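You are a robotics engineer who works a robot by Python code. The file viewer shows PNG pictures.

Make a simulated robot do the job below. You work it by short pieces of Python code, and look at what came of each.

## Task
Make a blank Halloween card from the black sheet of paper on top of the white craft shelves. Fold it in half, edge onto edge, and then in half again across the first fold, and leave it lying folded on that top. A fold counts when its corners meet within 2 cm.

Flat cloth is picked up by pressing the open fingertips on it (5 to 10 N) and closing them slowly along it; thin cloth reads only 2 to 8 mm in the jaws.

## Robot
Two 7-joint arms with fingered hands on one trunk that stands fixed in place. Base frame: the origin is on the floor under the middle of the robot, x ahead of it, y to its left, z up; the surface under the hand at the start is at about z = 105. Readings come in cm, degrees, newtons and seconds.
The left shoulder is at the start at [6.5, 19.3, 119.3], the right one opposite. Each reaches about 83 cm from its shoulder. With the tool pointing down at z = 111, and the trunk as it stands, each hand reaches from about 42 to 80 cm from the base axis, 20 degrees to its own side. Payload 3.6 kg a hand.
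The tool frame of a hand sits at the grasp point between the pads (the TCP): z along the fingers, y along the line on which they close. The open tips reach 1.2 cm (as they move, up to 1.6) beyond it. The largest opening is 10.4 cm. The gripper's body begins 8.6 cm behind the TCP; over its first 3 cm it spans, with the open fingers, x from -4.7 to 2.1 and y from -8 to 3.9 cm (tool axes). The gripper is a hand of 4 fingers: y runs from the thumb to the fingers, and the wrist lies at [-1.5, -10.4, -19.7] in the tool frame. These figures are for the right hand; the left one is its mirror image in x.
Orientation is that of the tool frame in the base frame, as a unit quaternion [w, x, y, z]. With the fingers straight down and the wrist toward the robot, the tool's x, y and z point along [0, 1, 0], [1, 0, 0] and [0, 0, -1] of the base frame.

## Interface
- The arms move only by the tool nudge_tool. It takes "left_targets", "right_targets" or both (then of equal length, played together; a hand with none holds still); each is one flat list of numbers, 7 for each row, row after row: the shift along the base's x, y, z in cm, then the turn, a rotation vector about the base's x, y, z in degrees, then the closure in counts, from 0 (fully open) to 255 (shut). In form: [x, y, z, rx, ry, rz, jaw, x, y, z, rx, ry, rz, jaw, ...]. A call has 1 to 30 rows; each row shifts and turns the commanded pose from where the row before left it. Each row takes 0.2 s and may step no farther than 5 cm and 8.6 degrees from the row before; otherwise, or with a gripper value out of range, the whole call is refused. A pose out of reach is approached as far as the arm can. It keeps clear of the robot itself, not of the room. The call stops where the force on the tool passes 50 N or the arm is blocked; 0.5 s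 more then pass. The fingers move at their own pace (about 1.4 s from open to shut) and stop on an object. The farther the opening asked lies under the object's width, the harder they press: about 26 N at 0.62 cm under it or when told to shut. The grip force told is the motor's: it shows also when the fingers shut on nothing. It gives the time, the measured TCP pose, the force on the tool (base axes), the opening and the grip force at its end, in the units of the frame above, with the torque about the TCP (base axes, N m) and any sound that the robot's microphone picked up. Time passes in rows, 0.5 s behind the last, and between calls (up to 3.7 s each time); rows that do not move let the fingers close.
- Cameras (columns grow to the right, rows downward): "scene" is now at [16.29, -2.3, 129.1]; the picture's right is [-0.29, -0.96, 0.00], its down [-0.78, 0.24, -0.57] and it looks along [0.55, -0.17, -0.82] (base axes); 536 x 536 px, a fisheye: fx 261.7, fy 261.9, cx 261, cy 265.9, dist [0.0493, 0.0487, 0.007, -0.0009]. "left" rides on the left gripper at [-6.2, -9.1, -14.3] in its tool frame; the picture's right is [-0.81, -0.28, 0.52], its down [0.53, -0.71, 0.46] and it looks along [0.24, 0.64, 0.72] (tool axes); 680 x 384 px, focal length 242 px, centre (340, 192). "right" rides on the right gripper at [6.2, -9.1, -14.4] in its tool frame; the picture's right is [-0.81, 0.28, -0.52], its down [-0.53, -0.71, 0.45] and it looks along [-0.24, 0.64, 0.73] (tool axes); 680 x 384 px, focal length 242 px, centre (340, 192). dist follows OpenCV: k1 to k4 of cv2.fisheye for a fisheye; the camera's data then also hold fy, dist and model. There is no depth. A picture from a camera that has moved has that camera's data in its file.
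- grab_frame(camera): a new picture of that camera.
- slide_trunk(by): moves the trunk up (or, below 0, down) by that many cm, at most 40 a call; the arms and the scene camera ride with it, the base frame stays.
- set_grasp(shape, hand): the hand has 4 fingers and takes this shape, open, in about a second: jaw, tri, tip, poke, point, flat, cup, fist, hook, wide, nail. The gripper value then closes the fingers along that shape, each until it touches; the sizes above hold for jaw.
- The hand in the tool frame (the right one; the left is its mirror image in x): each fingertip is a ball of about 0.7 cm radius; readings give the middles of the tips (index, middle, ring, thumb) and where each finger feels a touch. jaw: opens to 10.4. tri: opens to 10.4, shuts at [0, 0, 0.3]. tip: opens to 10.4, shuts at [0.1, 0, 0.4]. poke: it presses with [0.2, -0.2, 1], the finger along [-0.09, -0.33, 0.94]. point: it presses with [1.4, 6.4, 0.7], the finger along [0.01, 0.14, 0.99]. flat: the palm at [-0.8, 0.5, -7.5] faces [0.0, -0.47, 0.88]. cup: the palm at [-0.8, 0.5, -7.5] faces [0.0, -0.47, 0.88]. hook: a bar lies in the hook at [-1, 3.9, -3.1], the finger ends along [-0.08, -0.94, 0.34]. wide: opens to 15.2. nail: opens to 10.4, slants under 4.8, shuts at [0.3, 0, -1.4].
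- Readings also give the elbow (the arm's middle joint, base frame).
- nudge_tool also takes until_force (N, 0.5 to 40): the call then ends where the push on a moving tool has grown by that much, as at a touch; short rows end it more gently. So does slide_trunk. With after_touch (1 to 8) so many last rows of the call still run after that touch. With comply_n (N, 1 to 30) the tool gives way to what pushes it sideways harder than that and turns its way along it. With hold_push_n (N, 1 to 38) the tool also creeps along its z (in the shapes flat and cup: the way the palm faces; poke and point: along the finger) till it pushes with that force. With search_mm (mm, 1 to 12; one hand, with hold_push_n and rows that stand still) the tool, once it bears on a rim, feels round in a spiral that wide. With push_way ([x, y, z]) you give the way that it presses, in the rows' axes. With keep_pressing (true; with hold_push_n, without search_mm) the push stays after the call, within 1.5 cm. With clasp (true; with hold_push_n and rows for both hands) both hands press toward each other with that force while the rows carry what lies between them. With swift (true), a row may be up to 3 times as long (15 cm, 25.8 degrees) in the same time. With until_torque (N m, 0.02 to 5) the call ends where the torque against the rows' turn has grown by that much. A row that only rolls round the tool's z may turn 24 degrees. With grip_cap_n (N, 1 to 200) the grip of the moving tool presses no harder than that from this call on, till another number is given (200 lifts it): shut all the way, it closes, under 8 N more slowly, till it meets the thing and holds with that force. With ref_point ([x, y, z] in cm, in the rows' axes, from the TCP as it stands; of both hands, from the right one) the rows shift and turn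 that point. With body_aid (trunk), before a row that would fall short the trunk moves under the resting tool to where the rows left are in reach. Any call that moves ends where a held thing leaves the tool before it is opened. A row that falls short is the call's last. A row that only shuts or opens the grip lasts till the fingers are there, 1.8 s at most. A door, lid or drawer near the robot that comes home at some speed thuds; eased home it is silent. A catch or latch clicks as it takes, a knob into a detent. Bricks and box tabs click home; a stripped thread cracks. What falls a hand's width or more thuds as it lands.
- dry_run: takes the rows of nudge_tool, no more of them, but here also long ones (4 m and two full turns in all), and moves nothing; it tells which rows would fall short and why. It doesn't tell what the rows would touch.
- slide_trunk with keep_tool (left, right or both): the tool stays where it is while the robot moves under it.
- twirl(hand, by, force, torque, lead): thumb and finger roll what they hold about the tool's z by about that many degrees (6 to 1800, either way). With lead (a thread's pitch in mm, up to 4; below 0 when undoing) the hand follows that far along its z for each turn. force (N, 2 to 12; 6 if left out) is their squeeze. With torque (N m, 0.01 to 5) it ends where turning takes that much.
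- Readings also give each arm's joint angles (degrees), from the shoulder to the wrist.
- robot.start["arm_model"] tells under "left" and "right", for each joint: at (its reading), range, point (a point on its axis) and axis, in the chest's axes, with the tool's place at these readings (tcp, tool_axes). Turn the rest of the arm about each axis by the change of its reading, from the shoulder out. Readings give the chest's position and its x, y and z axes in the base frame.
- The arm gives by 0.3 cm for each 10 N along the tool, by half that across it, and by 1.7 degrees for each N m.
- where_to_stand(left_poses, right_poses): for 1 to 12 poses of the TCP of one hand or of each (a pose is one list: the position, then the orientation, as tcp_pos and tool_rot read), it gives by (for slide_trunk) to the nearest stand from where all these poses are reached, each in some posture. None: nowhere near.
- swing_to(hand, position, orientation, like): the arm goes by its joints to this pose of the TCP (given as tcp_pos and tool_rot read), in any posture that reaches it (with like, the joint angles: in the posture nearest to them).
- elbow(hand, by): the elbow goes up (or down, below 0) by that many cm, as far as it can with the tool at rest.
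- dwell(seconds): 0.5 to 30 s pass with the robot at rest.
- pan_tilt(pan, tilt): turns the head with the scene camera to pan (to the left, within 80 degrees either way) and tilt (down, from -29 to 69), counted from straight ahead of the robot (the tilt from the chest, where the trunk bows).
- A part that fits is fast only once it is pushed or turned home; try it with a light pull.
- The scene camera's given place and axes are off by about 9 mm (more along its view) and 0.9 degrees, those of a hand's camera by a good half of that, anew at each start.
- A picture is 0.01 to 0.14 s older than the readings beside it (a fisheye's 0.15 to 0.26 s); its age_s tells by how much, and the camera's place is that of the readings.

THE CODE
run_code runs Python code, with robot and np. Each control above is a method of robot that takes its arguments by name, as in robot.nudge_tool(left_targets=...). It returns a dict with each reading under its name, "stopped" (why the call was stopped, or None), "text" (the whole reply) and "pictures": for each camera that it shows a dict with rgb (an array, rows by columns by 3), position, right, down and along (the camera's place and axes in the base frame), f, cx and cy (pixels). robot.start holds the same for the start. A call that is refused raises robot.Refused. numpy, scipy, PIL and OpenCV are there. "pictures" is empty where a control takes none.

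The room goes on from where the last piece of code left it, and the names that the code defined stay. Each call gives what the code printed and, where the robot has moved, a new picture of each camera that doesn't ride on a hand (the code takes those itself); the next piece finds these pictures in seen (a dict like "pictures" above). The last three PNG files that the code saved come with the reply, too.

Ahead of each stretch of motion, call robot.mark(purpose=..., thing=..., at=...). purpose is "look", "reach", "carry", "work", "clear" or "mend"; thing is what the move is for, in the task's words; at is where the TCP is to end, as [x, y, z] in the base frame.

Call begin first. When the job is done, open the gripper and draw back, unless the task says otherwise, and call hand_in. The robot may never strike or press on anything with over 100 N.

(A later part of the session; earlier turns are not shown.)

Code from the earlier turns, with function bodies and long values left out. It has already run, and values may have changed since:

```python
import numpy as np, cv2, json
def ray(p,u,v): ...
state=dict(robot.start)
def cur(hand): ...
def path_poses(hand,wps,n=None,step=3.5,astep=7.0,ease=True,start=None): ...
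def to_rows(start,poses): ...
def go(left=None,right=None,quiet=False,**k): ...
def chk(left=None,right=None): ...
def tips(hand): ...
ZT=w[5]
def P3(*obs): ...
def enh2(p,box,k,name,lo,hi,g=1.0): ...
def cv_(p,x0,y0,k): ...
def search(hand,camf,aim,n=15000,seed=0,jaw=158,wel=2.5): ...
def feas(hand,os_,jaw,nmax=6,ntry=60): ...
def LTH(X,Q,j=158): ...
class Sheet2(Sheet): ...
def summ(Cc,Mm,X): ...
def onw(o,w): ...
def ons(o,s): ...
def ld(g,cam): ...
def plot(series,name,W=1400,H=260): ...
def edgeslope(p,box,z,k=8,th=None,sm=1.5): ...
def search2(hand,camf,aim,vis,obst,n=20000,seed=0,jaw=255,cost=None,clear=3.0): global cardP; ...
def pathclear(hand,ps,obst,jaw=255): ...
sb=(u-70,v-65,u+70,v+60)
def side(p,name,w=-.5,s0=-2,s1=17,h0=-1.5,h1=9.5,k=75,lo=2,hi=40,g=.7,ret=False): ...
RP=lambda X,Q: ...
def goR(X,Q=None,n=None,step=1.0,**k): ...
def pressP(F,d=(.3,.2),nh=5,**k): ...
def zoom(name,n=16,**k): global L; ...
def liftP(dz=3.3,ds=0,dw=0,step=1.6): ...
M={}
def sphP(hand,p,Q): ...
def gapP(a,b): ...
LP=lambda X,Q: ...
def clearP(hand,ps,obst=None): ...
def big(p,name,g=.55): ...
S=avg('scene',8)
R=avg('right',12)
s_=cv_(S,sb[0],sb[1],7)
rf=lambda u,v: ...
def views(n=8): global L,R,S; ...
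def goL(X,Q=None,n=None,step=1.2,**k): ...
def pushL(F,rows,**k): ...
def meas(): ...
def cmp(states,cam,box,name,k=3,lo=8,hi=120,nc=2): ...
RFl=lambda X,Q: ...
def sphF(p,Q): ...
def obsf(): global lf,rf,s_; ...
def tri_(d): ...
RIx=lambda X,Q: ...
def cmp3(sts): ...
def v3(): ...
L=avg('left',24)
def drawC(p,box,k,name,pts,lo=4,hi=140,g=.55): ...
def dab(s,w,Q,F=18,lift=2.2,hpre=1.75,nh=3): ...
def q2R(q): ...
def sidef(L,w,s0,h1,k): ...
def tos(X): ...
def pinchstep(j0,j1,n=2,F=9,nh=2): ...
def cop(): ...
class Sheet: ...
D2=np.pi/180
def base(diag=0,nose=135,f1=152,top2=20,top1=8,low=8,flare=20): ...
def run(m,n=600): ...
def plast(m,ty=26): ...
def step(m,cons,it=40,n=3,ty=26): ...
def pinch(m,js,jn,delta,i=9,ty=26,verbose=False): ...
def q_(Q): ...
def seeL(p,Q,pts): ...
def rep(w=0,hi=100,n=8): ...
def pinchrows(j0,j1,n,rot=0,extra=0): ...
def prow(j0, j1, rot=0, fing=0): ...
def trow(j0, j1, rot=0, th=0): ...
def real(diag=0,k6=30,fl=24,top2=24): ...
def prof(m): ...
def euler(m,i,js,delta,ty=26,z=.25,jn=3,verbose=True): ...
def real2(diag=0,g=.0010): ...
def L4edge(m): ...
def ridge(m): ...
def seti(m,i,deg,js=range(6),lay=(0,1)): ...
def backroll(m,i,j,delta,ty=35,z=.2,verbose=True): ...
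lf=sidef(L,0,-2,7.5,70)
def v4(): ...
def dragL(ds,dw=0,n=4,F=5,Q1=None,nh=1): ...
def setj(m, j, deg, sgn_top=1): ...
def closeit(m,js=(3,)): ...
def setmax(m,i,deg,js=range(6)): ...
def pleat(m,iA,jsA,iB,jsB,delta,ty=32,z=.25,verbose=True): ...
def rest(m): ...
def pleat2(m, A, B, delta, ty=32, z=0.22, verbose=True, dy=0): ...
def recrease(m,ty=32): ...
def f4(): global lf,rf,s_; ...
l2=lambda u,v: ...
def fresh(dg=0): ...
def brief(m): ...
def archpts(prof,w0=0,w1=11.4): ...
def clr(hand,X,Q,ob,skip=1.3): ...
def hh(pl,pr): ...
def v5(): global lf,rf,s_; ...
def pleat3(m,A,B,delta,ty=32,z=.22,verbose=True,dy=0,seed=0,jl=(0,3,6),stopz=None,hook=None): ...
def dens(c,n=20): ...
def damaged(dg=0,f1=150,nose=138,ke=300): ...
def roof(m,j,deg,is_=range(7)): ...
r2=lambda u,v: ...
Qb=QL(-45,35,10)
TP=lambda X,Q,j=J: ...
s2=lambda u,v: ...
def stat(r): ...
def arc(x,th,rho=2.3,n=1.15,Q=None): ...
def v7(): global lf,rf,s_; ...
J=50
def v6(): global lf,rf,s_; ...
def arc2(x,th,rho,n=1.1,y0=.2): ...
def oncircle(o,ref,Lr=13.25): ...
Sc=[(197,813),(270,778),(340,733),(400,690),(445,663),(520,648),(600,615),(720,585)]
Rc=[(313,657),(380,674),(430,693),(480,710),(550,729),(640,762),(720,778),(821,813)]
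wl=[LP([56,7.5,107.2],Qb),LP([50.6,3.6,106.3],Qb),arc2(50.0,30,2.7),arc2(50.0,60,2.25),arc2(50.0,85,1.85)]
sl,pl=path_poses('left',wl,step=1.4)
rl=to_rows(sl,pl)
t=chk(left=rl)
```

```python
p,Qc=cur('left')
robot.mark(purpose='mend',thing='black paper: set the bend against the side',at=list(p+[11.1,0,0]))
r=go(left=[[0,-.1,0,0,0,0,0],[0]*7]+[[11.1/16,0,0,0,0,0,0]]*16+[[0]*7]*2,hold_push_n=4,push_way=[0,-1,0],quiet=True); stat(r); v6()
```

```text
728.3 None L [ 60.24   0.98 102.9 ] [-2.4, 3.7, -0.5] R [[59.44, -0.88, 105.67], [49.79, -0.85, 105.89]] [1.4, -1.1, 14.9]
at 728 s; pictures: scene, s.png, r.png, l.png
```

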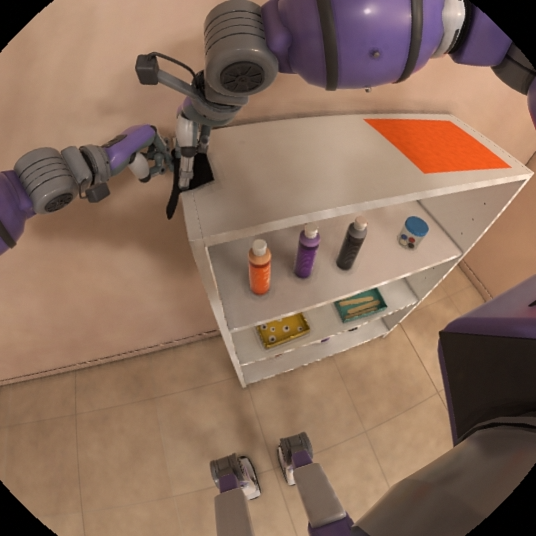

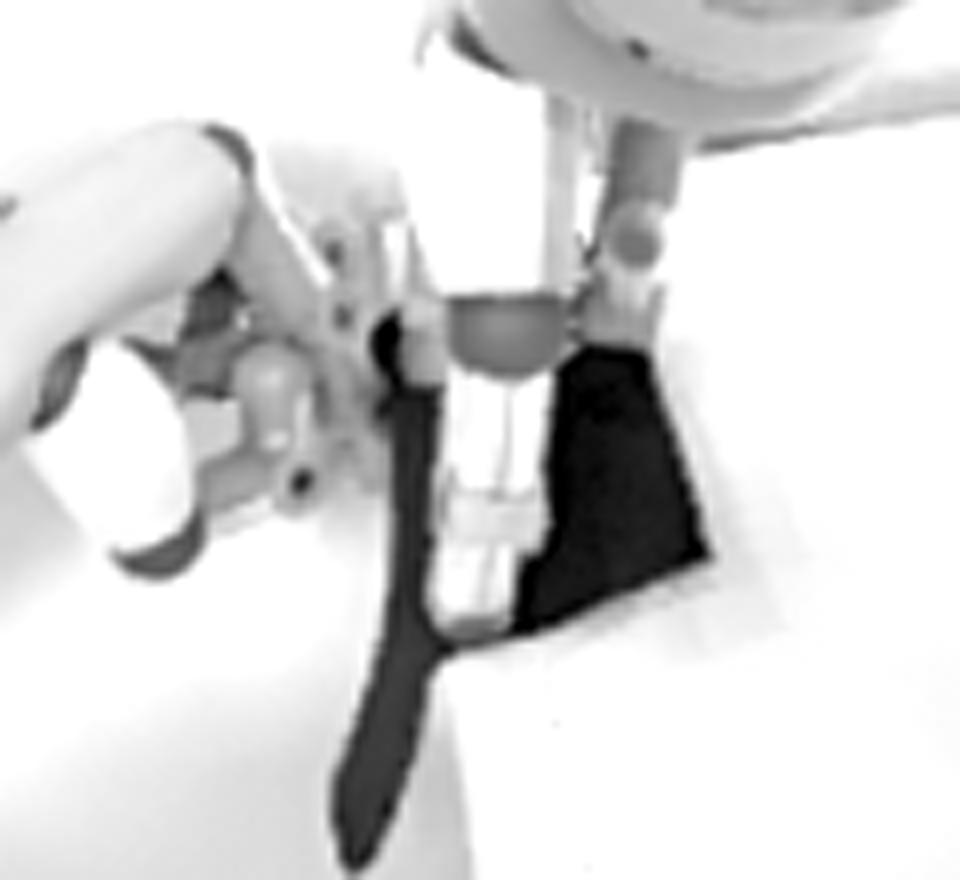

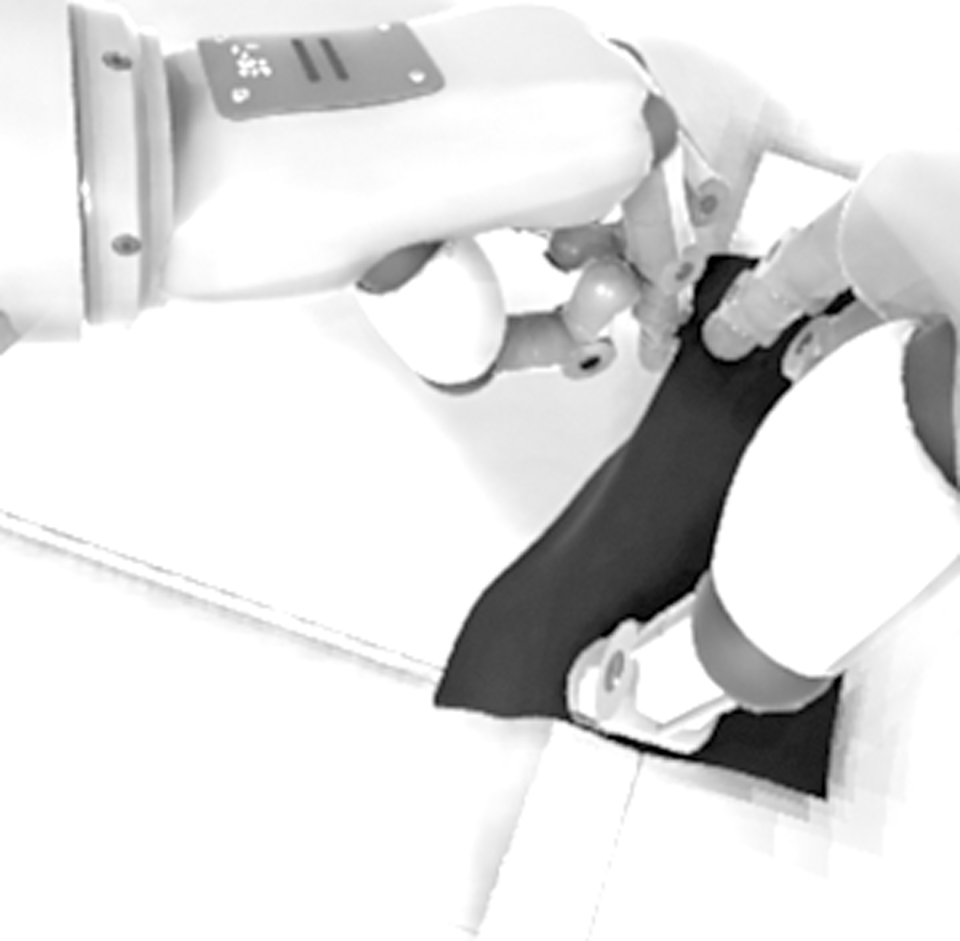

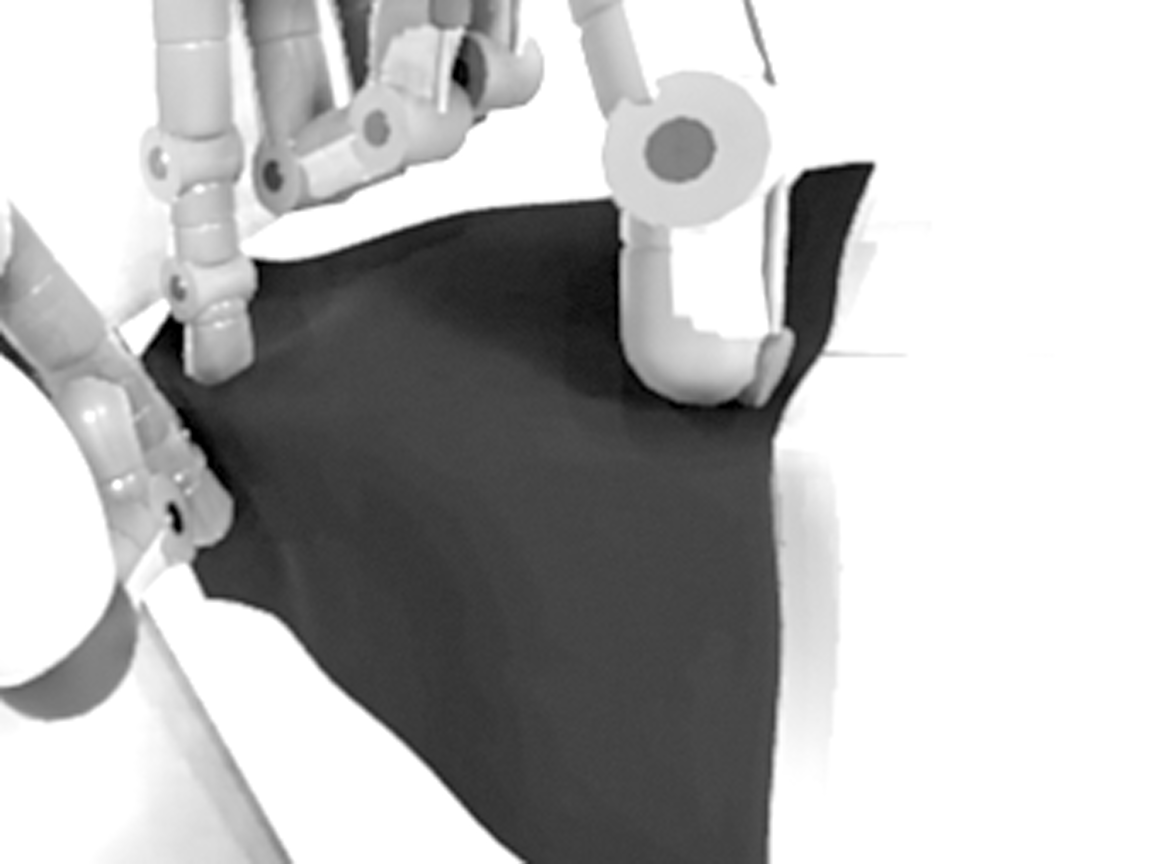

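```python
r=go(left=[[.5,0,0,0,0,0,0]]*2+[[0]*7],hold_push_n=3,push_way=[0,-1,0],quiet=True); stat(r)
x=tips('left')[0]
wl=[LP([x[0]-.3,3.0,103.3],Qb),LP([60.8,6.3,103.9],Qb),LP([61.5,9.0,101.5],Qb)]
sl,pl=path_poses('left',wl,step=1.3); rl=to_rows(sl,pl)
robot.mark(purpose='clear',thing='black paper',at=list(wl[-1][0]))
r=go(left=rl,quiet=True); stat(r); v6()
```

```text
729.4 None L [ 61.55   0.88 102.89] [0.2, 2.2, -0.6] R [[59.47, -1.01, 105.62], [49.82, -0.79, 105.91]] [0.6, -2.9, 14.9]
731.9 None L [ 61.46   8.94 101.54] [0.7, -0.1, -0.3] R [[59.61, -1.02, 105.61], [49.96, -0.8, 105.87]] [0.7, -1.9, 15.0]
at 732 s; pictures: scene, s.png, r.png, l.png
```

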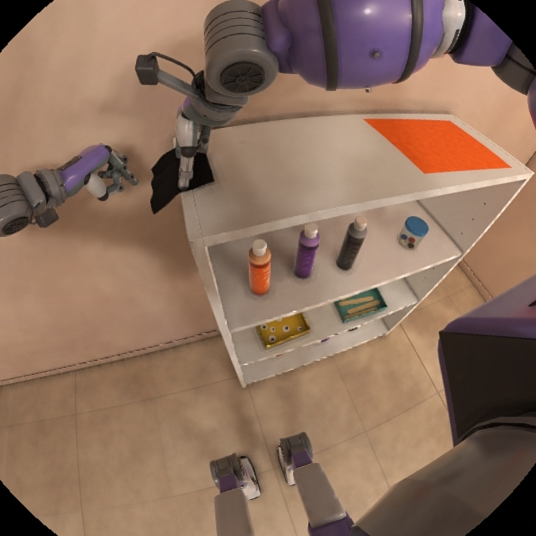

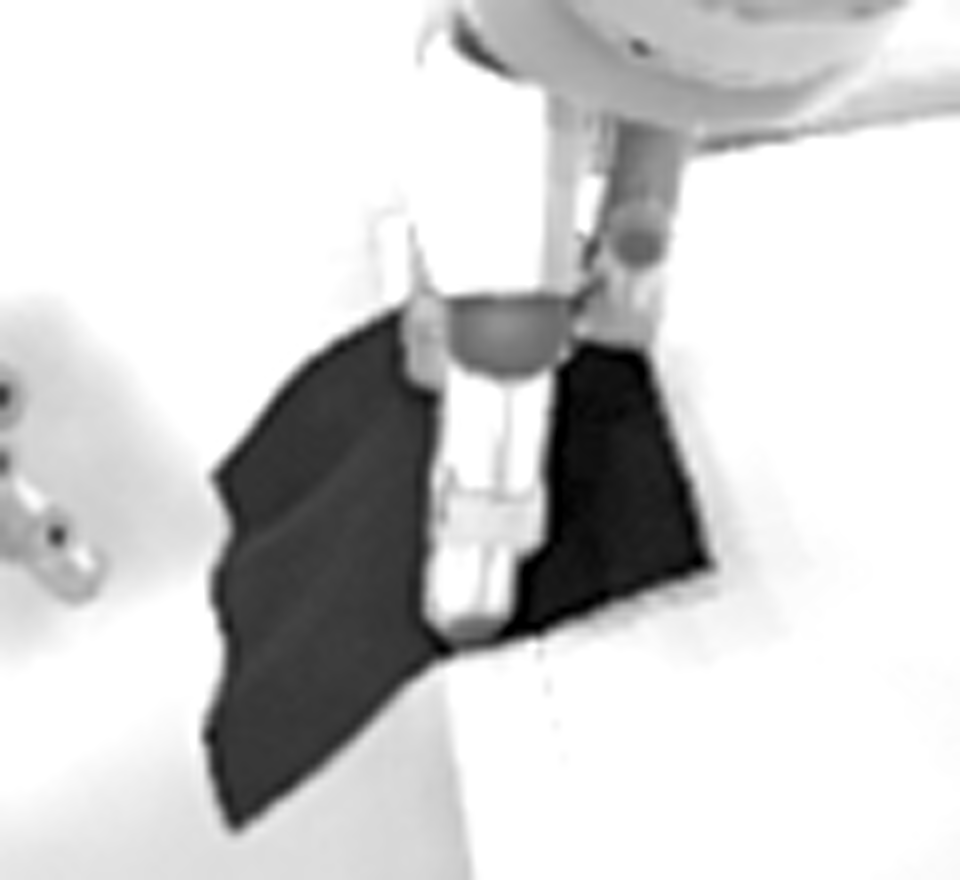

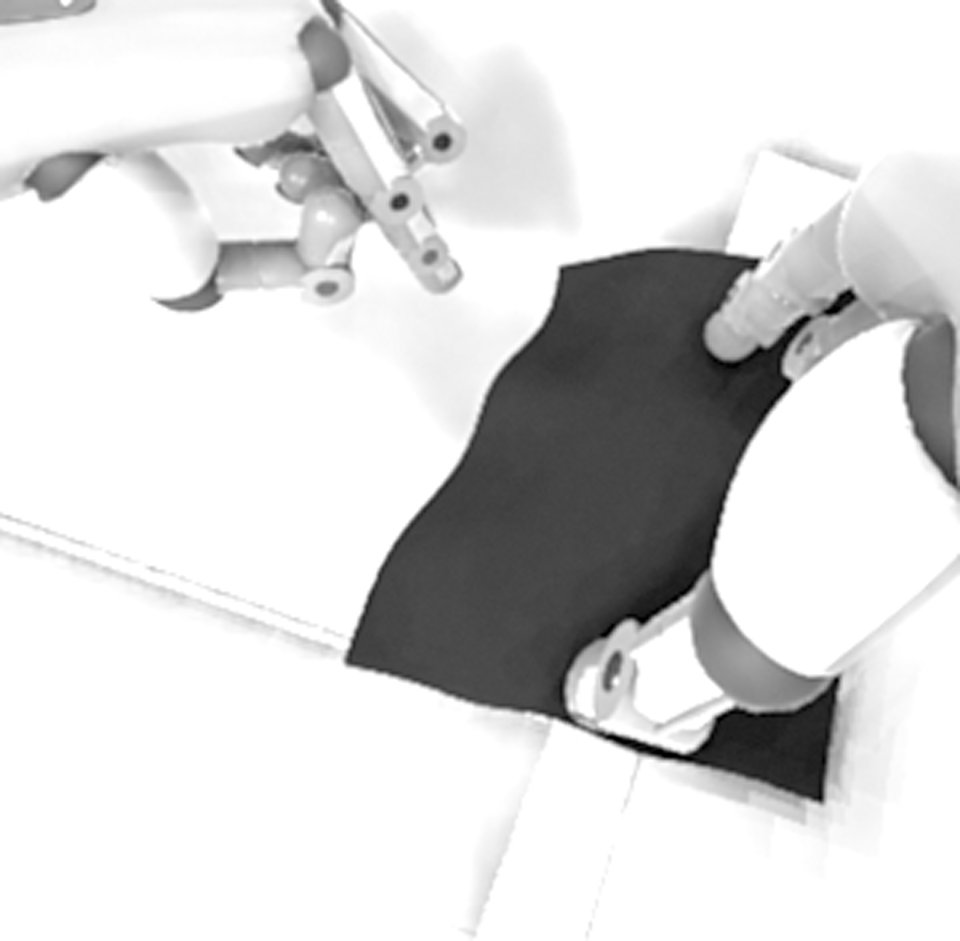

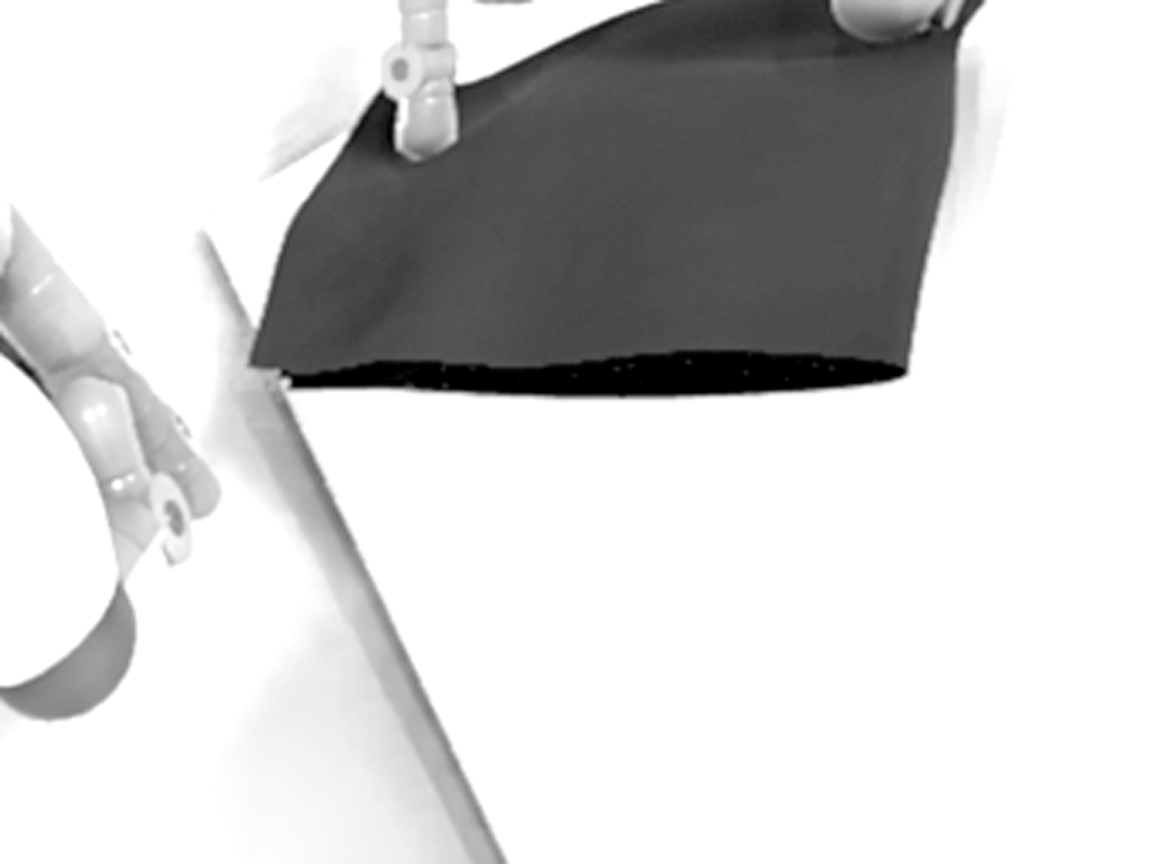

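```python
tri_({'c4':(s_(210,474),rf(560,266),lf(249,365)),'nL':(s_(234,833),rf(345,662),lf(908,373)),'nR':(s_(715,568),rf(825,801))})
M['c1']=oncircle(lf(282,386),M['nL']); print(M['c1'].round(2),np.linalg.norm(M['c1']-M['c4']).round(2))
Sc=[(234,833),(290,785),(345,738),(400,685),(445,657),(530,636),(620,600),(715,568)]
Rc=[(345,662),(400,677),(450,696),(490,709),(550,717),(640,750),(720,768),(825,801)]
for q in Sc:
    best=min(((sum(P3(s_(*q),rf(*u))[1]),tuple(u)) for u in dens(Rc,15)))
    X,e=P3(s_(*q),rf(*best[1])); print(q,np.round(best[1]),(X-[0,0,ZT]).round(2),e)
enh2(L,(340,185,430,235),12,'l.png',2,60,.6)
print(state['right_ft_torque'],state['right_fingertips'])
```

```text
c4 [ 62.57   5.26 102.34] [ 1.39 -4.92 -2.43] [0.09, 0.11, 0.07]
nL [ 49.32   5.09 102.12] [14.51 -3.   -2.66] [0.13, 0.16, 0.13]
nR [ 49.06  -5.31 105.7 ] [13.39  7.35  0.93] [0.03, 0.03]
[ 62.55   4.7  101.33] 1.15
(234, 833) [356. 665.] [49.22  4.95 -2.62] [0.0, 0.0]
(290, 785) [407. 680.] [49.12  3.56 -1.74] [0.01, 0.01]
(345, 738) [461. 699.] [48.94  2.19 -0.84] [0.01, 0.01]
(400, 685) [518. 713.] [48.89  0.9   0.1 ] [0.01, 0.01]
(445, 657) [568. 724.] [48.93 -0.09  0.45] [0.02, 0.02]
(530, 636) [645. 751.] [48.92 -1.71  0.46] [0.02, 0.02]
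(620, 600) [734. 772.] [49.04 -3.48  0.71] [0.0, 0.0]
(715, 568) [825. 801.] [49.06 -5.31  0.93] [0.03, 0.03]
[-0.01, -0.07, 0.04] [[0.07, 5.25, 0.45], [-0.92, -0.36, -4.89], [-2.49, -0.75, -5.57], [0.1, -4.4, 0.3]]
at 732 s; pictures: l.png
```

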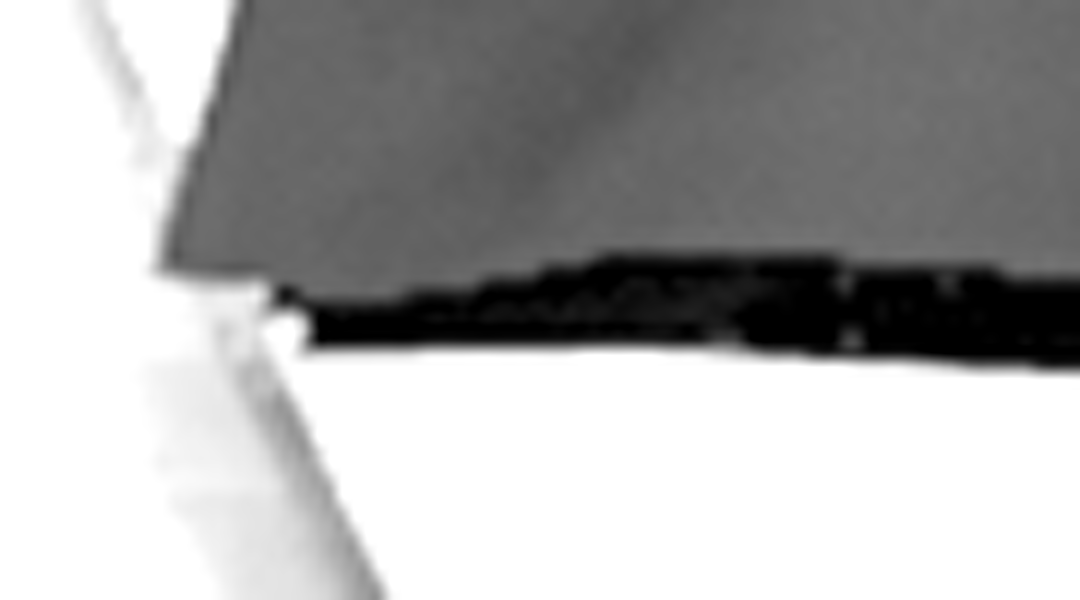

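```python
p,Qc=cur('right')
ds=np.array([0,.3,1.0,2.0,3.2,4.6,6.1,7.6,9.0,10.1,10.7]); hc=np.interp(ds,[0,.3,1.3,2.3,3.3,5.7,12],[0,0,.49,.85,1.12,1.57,1.57])*.5
rows=[[0,0,.25,0,0,0,J]]+[[-.05*a,-a,b,0,0,0,J] for a,b in zip(np.diff(ds),np.diff(hc))]
robot.mark(purpose='carry',thing='black paper: back onto the top',at=list(p+[-.5,-10.7,.8]))
r=go(right=rows+[[0,0,0,0,0,0,J]],hold_push_n=3,push_way=[0,0,-1],quiet=True); stat(r)
def v7():
    global s_,lf,rf
    views(8); enh2(S,(165,110,295,210),8,'s.png',6,110,.65); enh2(R,(120,90,420,384),3.2,'r.png',3,90,.6); enh2(L,(360,50,660,190),3.8,'l.png',3,90,.6)
    s_=cv_(S,165,110,8); rf=cv_(R,120,90,3.2); lf=cv_(L,360,50,3.8)
v7()
```

```text
734.7 None L [ 61.38   8.81 101.43] [-0.1, 0.1, 0.6] R [[58.74, -11.54, 106.05], [49.15, -11.5, 106.36]] [0.4, 0.4, 2.1]
at 735 s; pictures: scene, s.png, r.png, l.png
```

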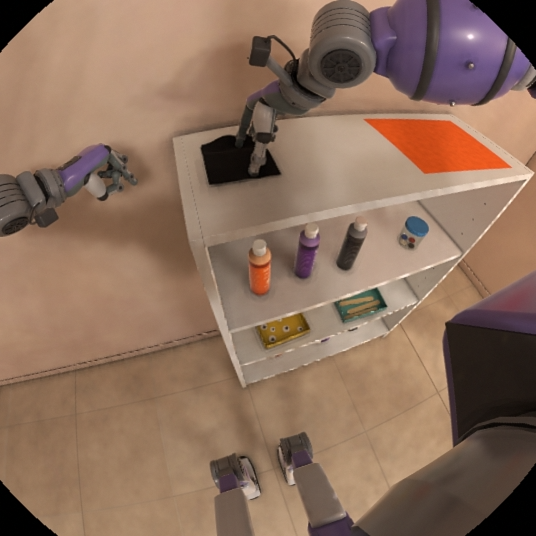

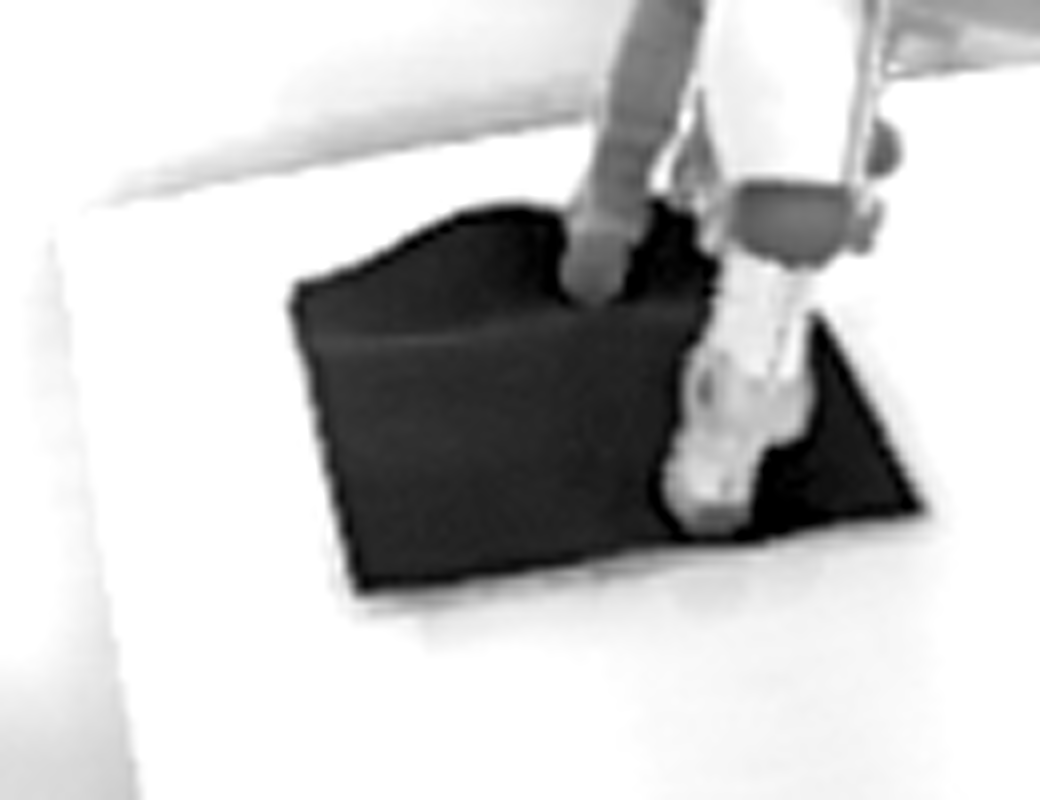

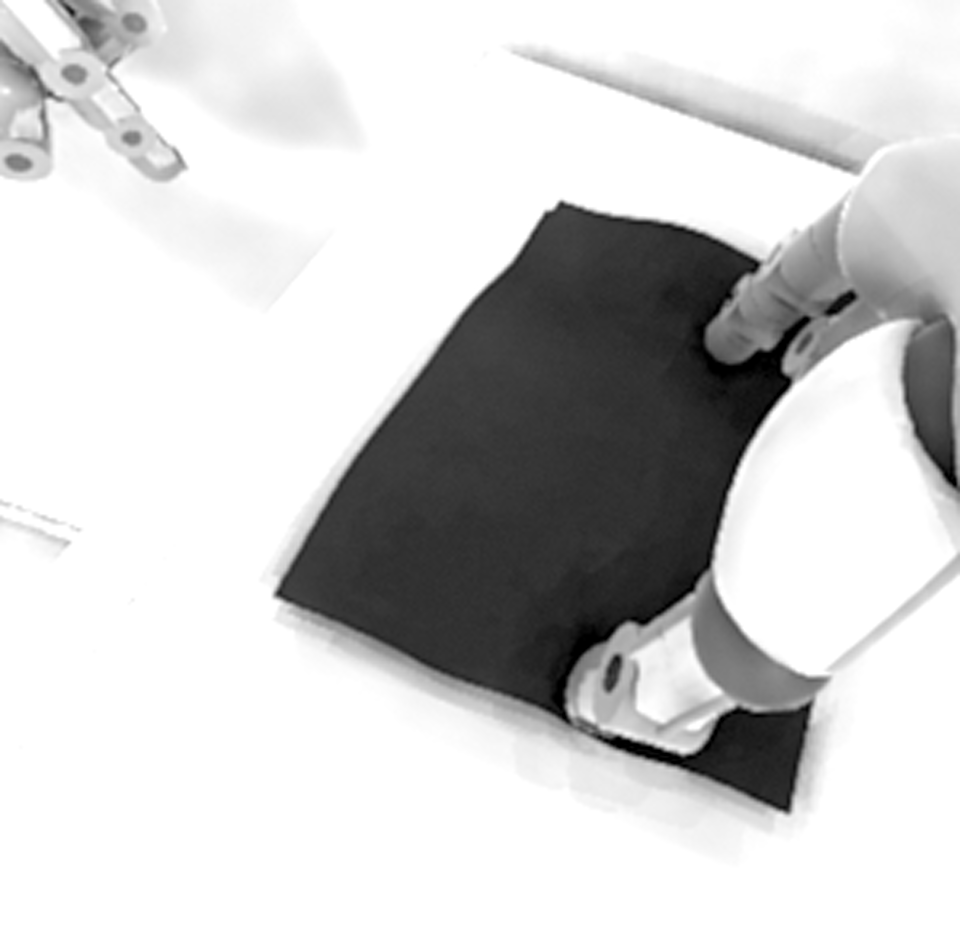

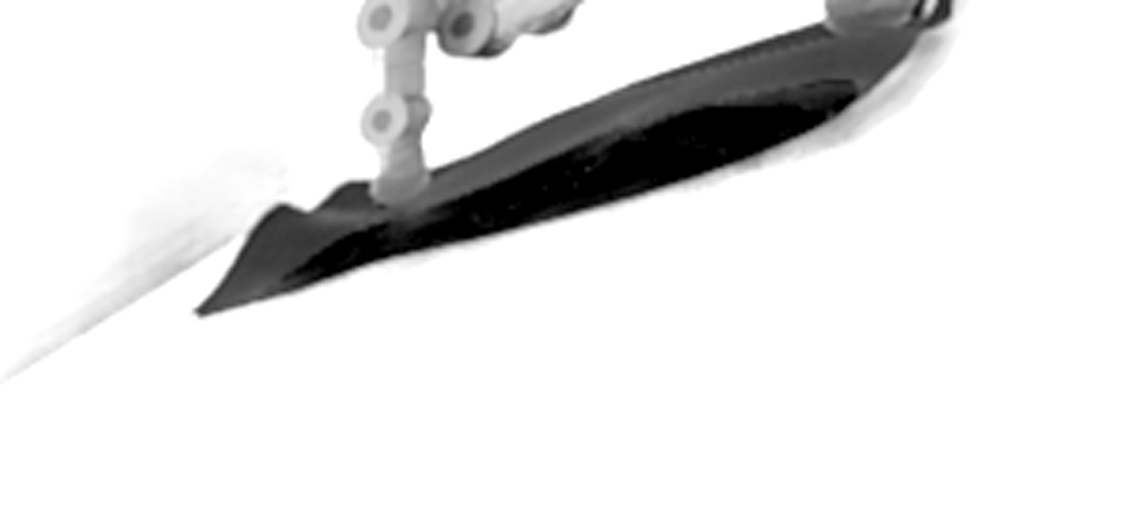

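```python
p,Qc=cur('right'); T=tips('right'); ref=T[0]-p
rows=[[0,0,.15,0,2.2,0,J]]*4+[[0,0,.35,0,0,0,J]]*4+[[0,0,.7,0,-1.5,0,J],[0,0,1.1,0,-2,0,J],[0,0,1.4,0,-2,0,J],[0,0,1.2,0,-2,0,J],[0,0,.6,0,-1,0,J]]
t=chk(right=[[x[0],x[1],x[2]+(x[4]*D2*5.0),*x[3:]] for x in rows]); print(t)
robot.mark(purpose='clear',thing='black paper',at=list(p+[0,0,7]))
r=go(right=rows,ref_point=list(ref),quiet=True); stat(r); v7()
```

```text
every row is in reach
right fingertips at the last pose, as now bent (base frame): [[58.8, -11.7, 112.8], [53.4, -14.3, 117.6], [53.0, -16.0, 117.8], [49.2, -11.6, 113.2]]
735.9 stopped in row 4 (right hand): the held thing left the tool; the commanded pose is now the measured one L [ 61.36   8.77 101.45] [0.3, 0.3, -0.4] R [[58.55, -11.96, 106.13], [48.81, -11.68, 107.34]] [0.3, 1.0, 1.0]
at 736 s; pictures: scene, s.png, r.png, l.png
```

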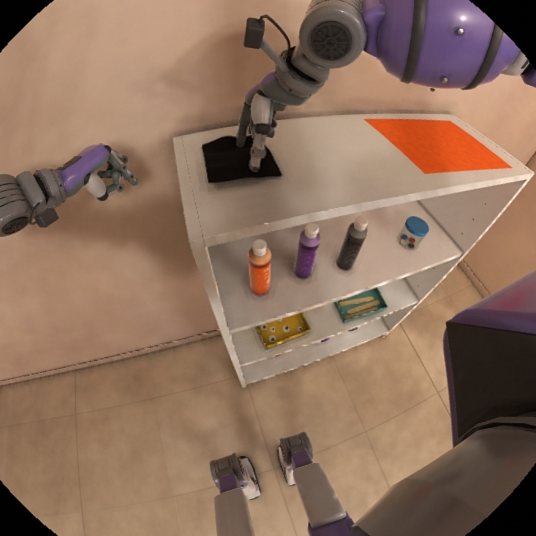

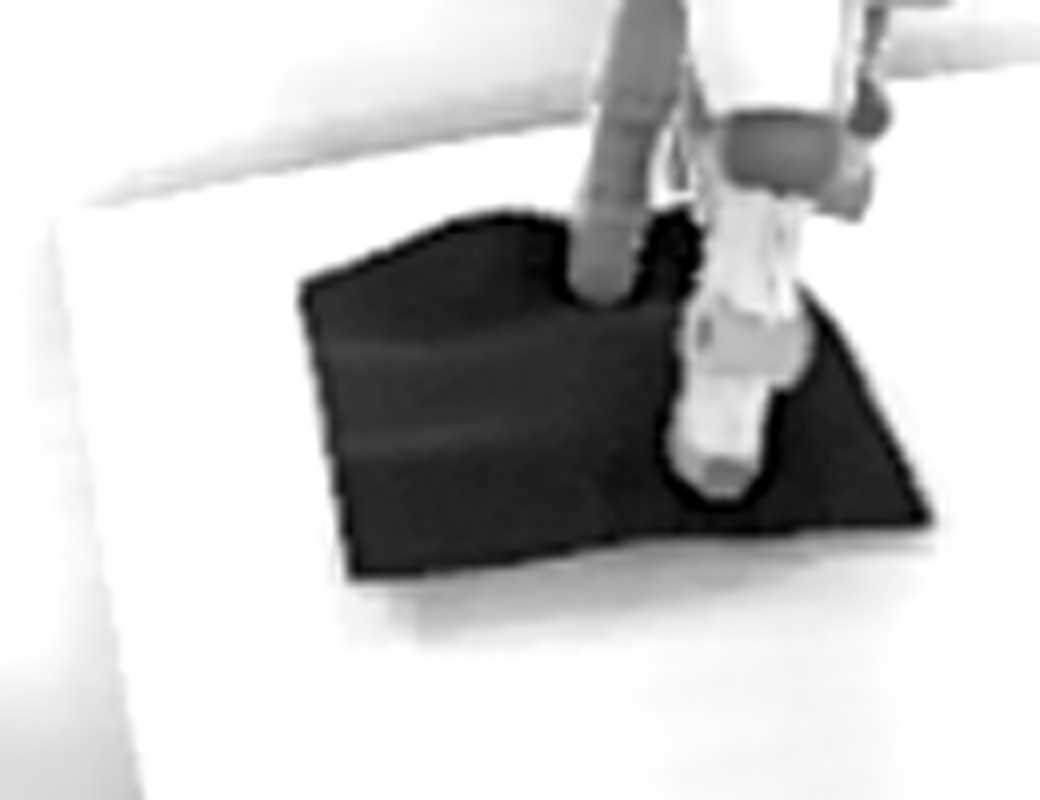

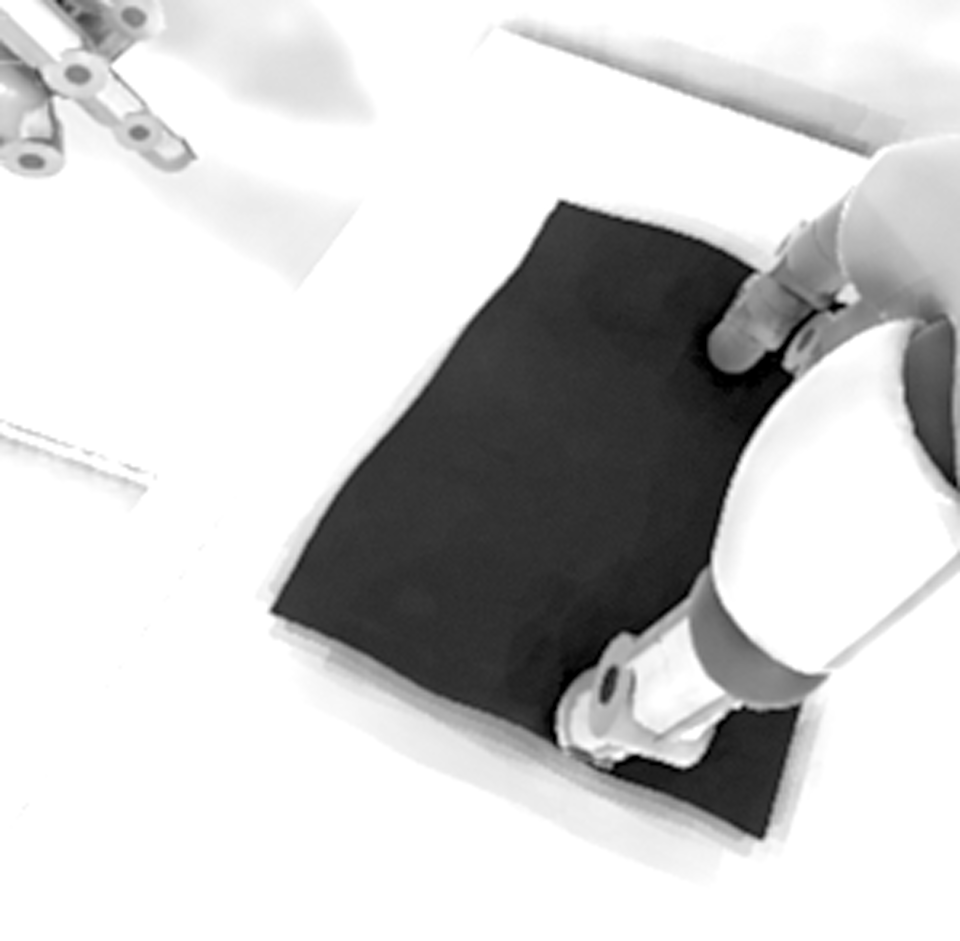

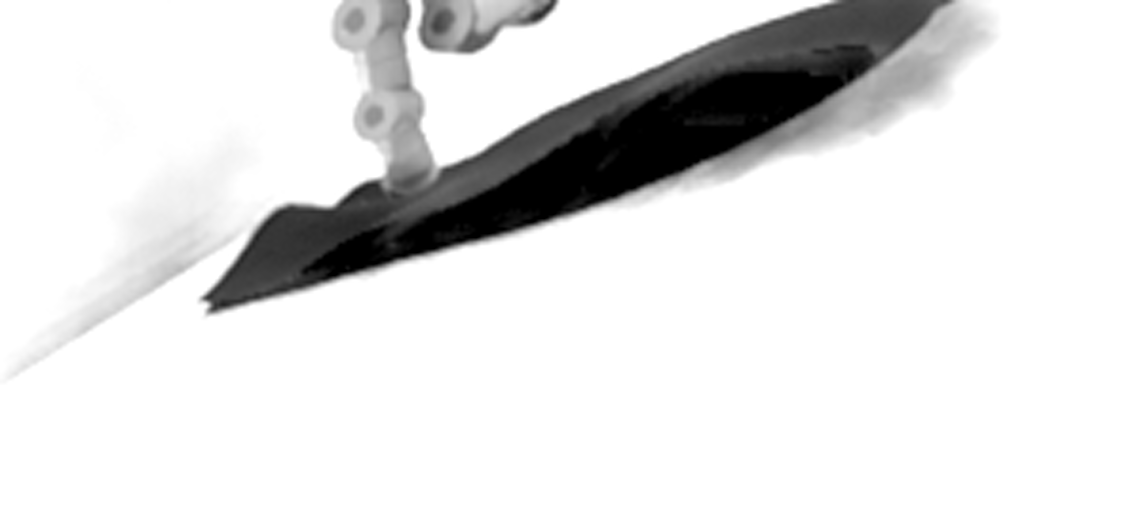

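```python
p,Qc=cur('right'); T=tips('right'); ref=T[0]-p
rows=[[0,0,.35,0,0,0,J]]*5+[[0,0,.7,0,-1,0,J],[0,0,1.1,0,-1.5,0,J],[0,0,1.4,0,-1.5,0,J],[0,0,1.2,0,-1.5,0,J],[0,0,.6,0,-1,0,J]]
r=go(right=rows,ref_point=list(ref),quiet=True); stat(r); v7()
```

```text
738.2 None L [ 61.39   8.8  101.43] [-0.2, 0.0, -0.4] R [[58.5, -11.73, 112.87], [48.63, -11.6, 113.05]] [0.4, 0.5, -0.1]
at 738 s; pictures: scene, s.png, r.png, l.png
```

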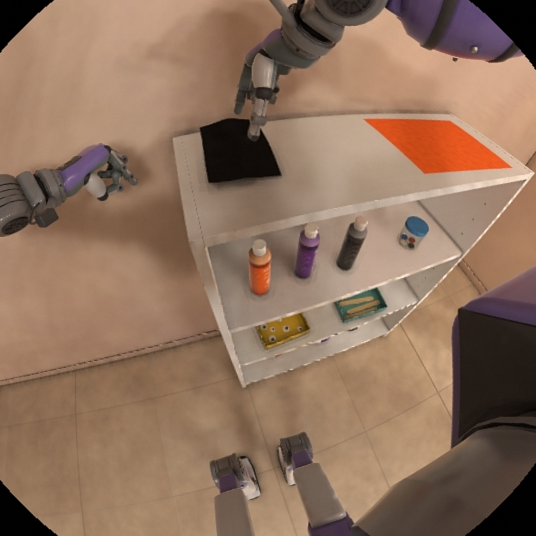

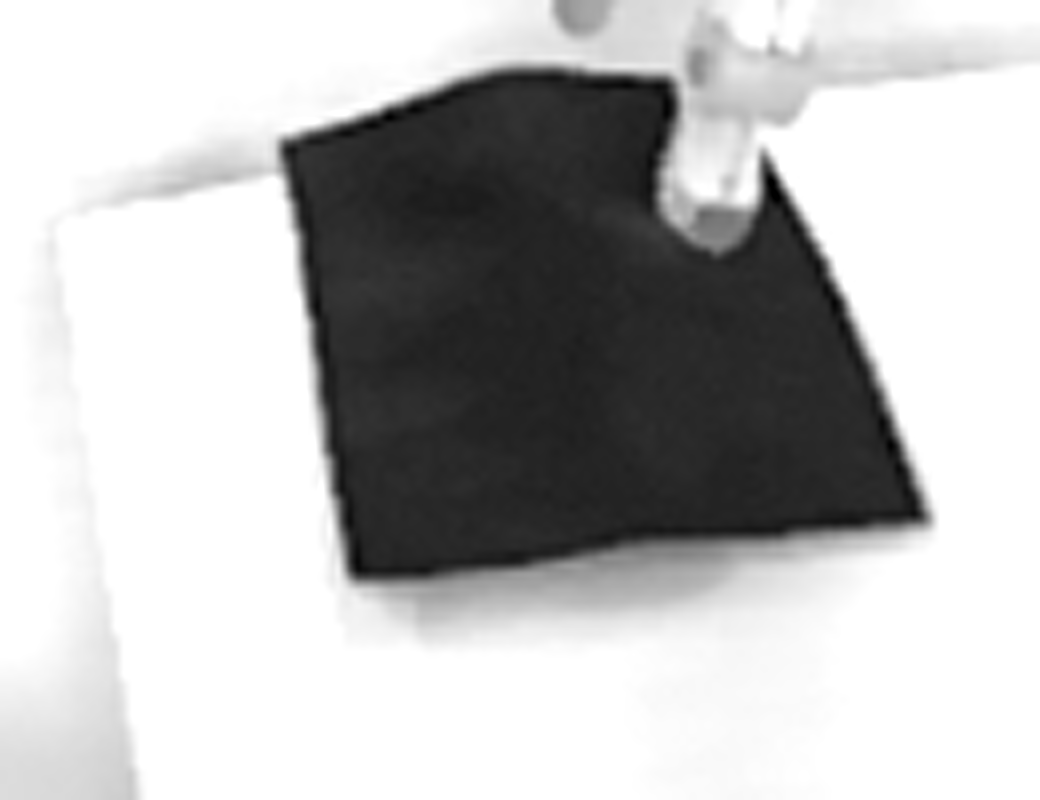

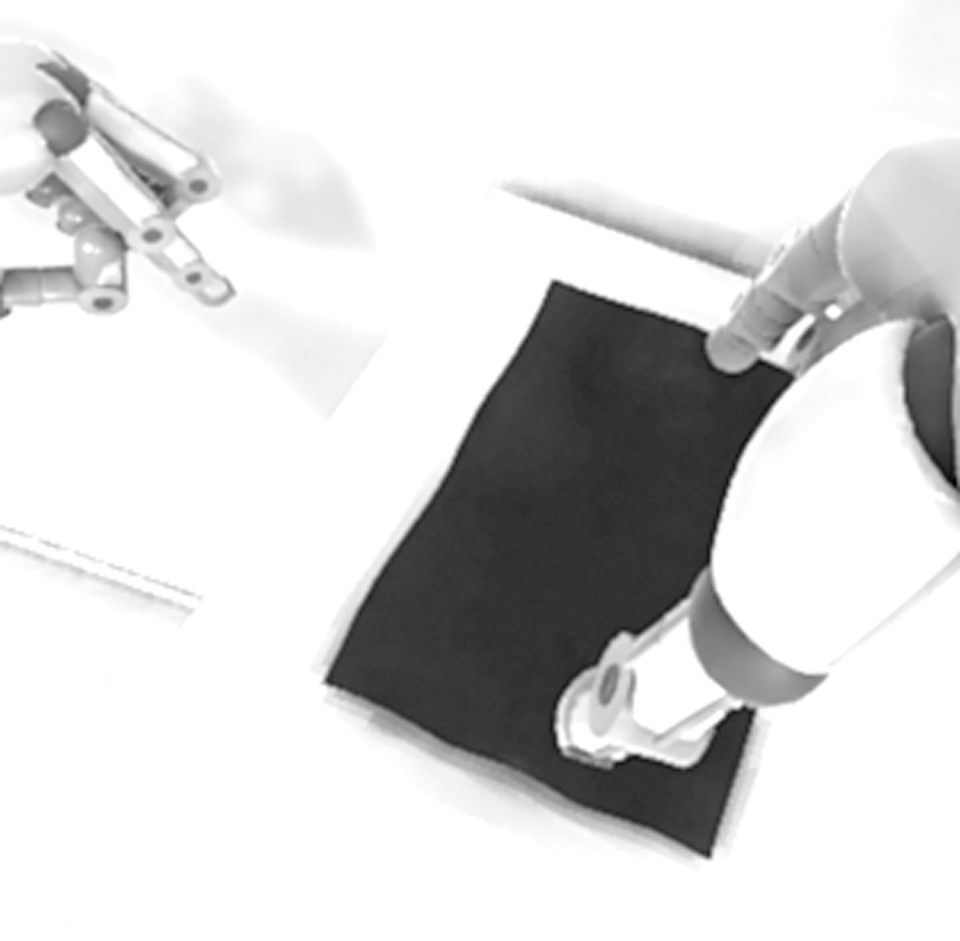

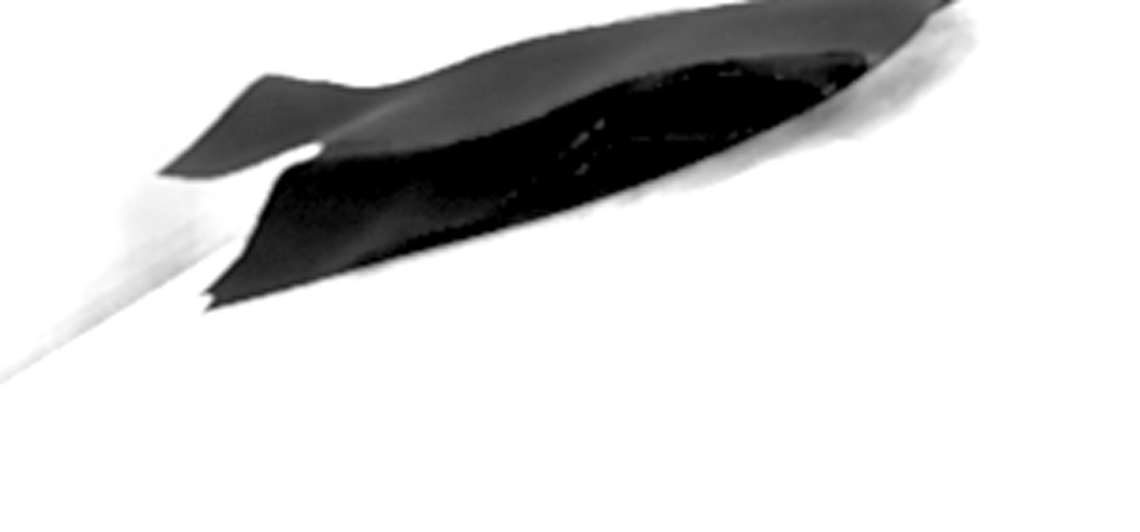

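```python
import time, inspect
v7()
print(tips('right').round(2), tips('left').round(2))
print(sb)
```

```text
[[ 58.5  -11.73 112.87]
 [ 53.21 -14.22 117.39]
 [ 52.89 -15.96 117.62]
 [ 48.63 -11.6  113.05]] [[ 61.39   8.8  101.43]
 [ 60.42  12.21 104.99]
 [ 61.06  13.97 105.2 ]
 [ 59.58  10.95 104.7 ]]
(np.int64(224), np.int64(88), np.int64(364), np.int64(213))
at 738 s; pictures: s.png, r.png, l.png
```

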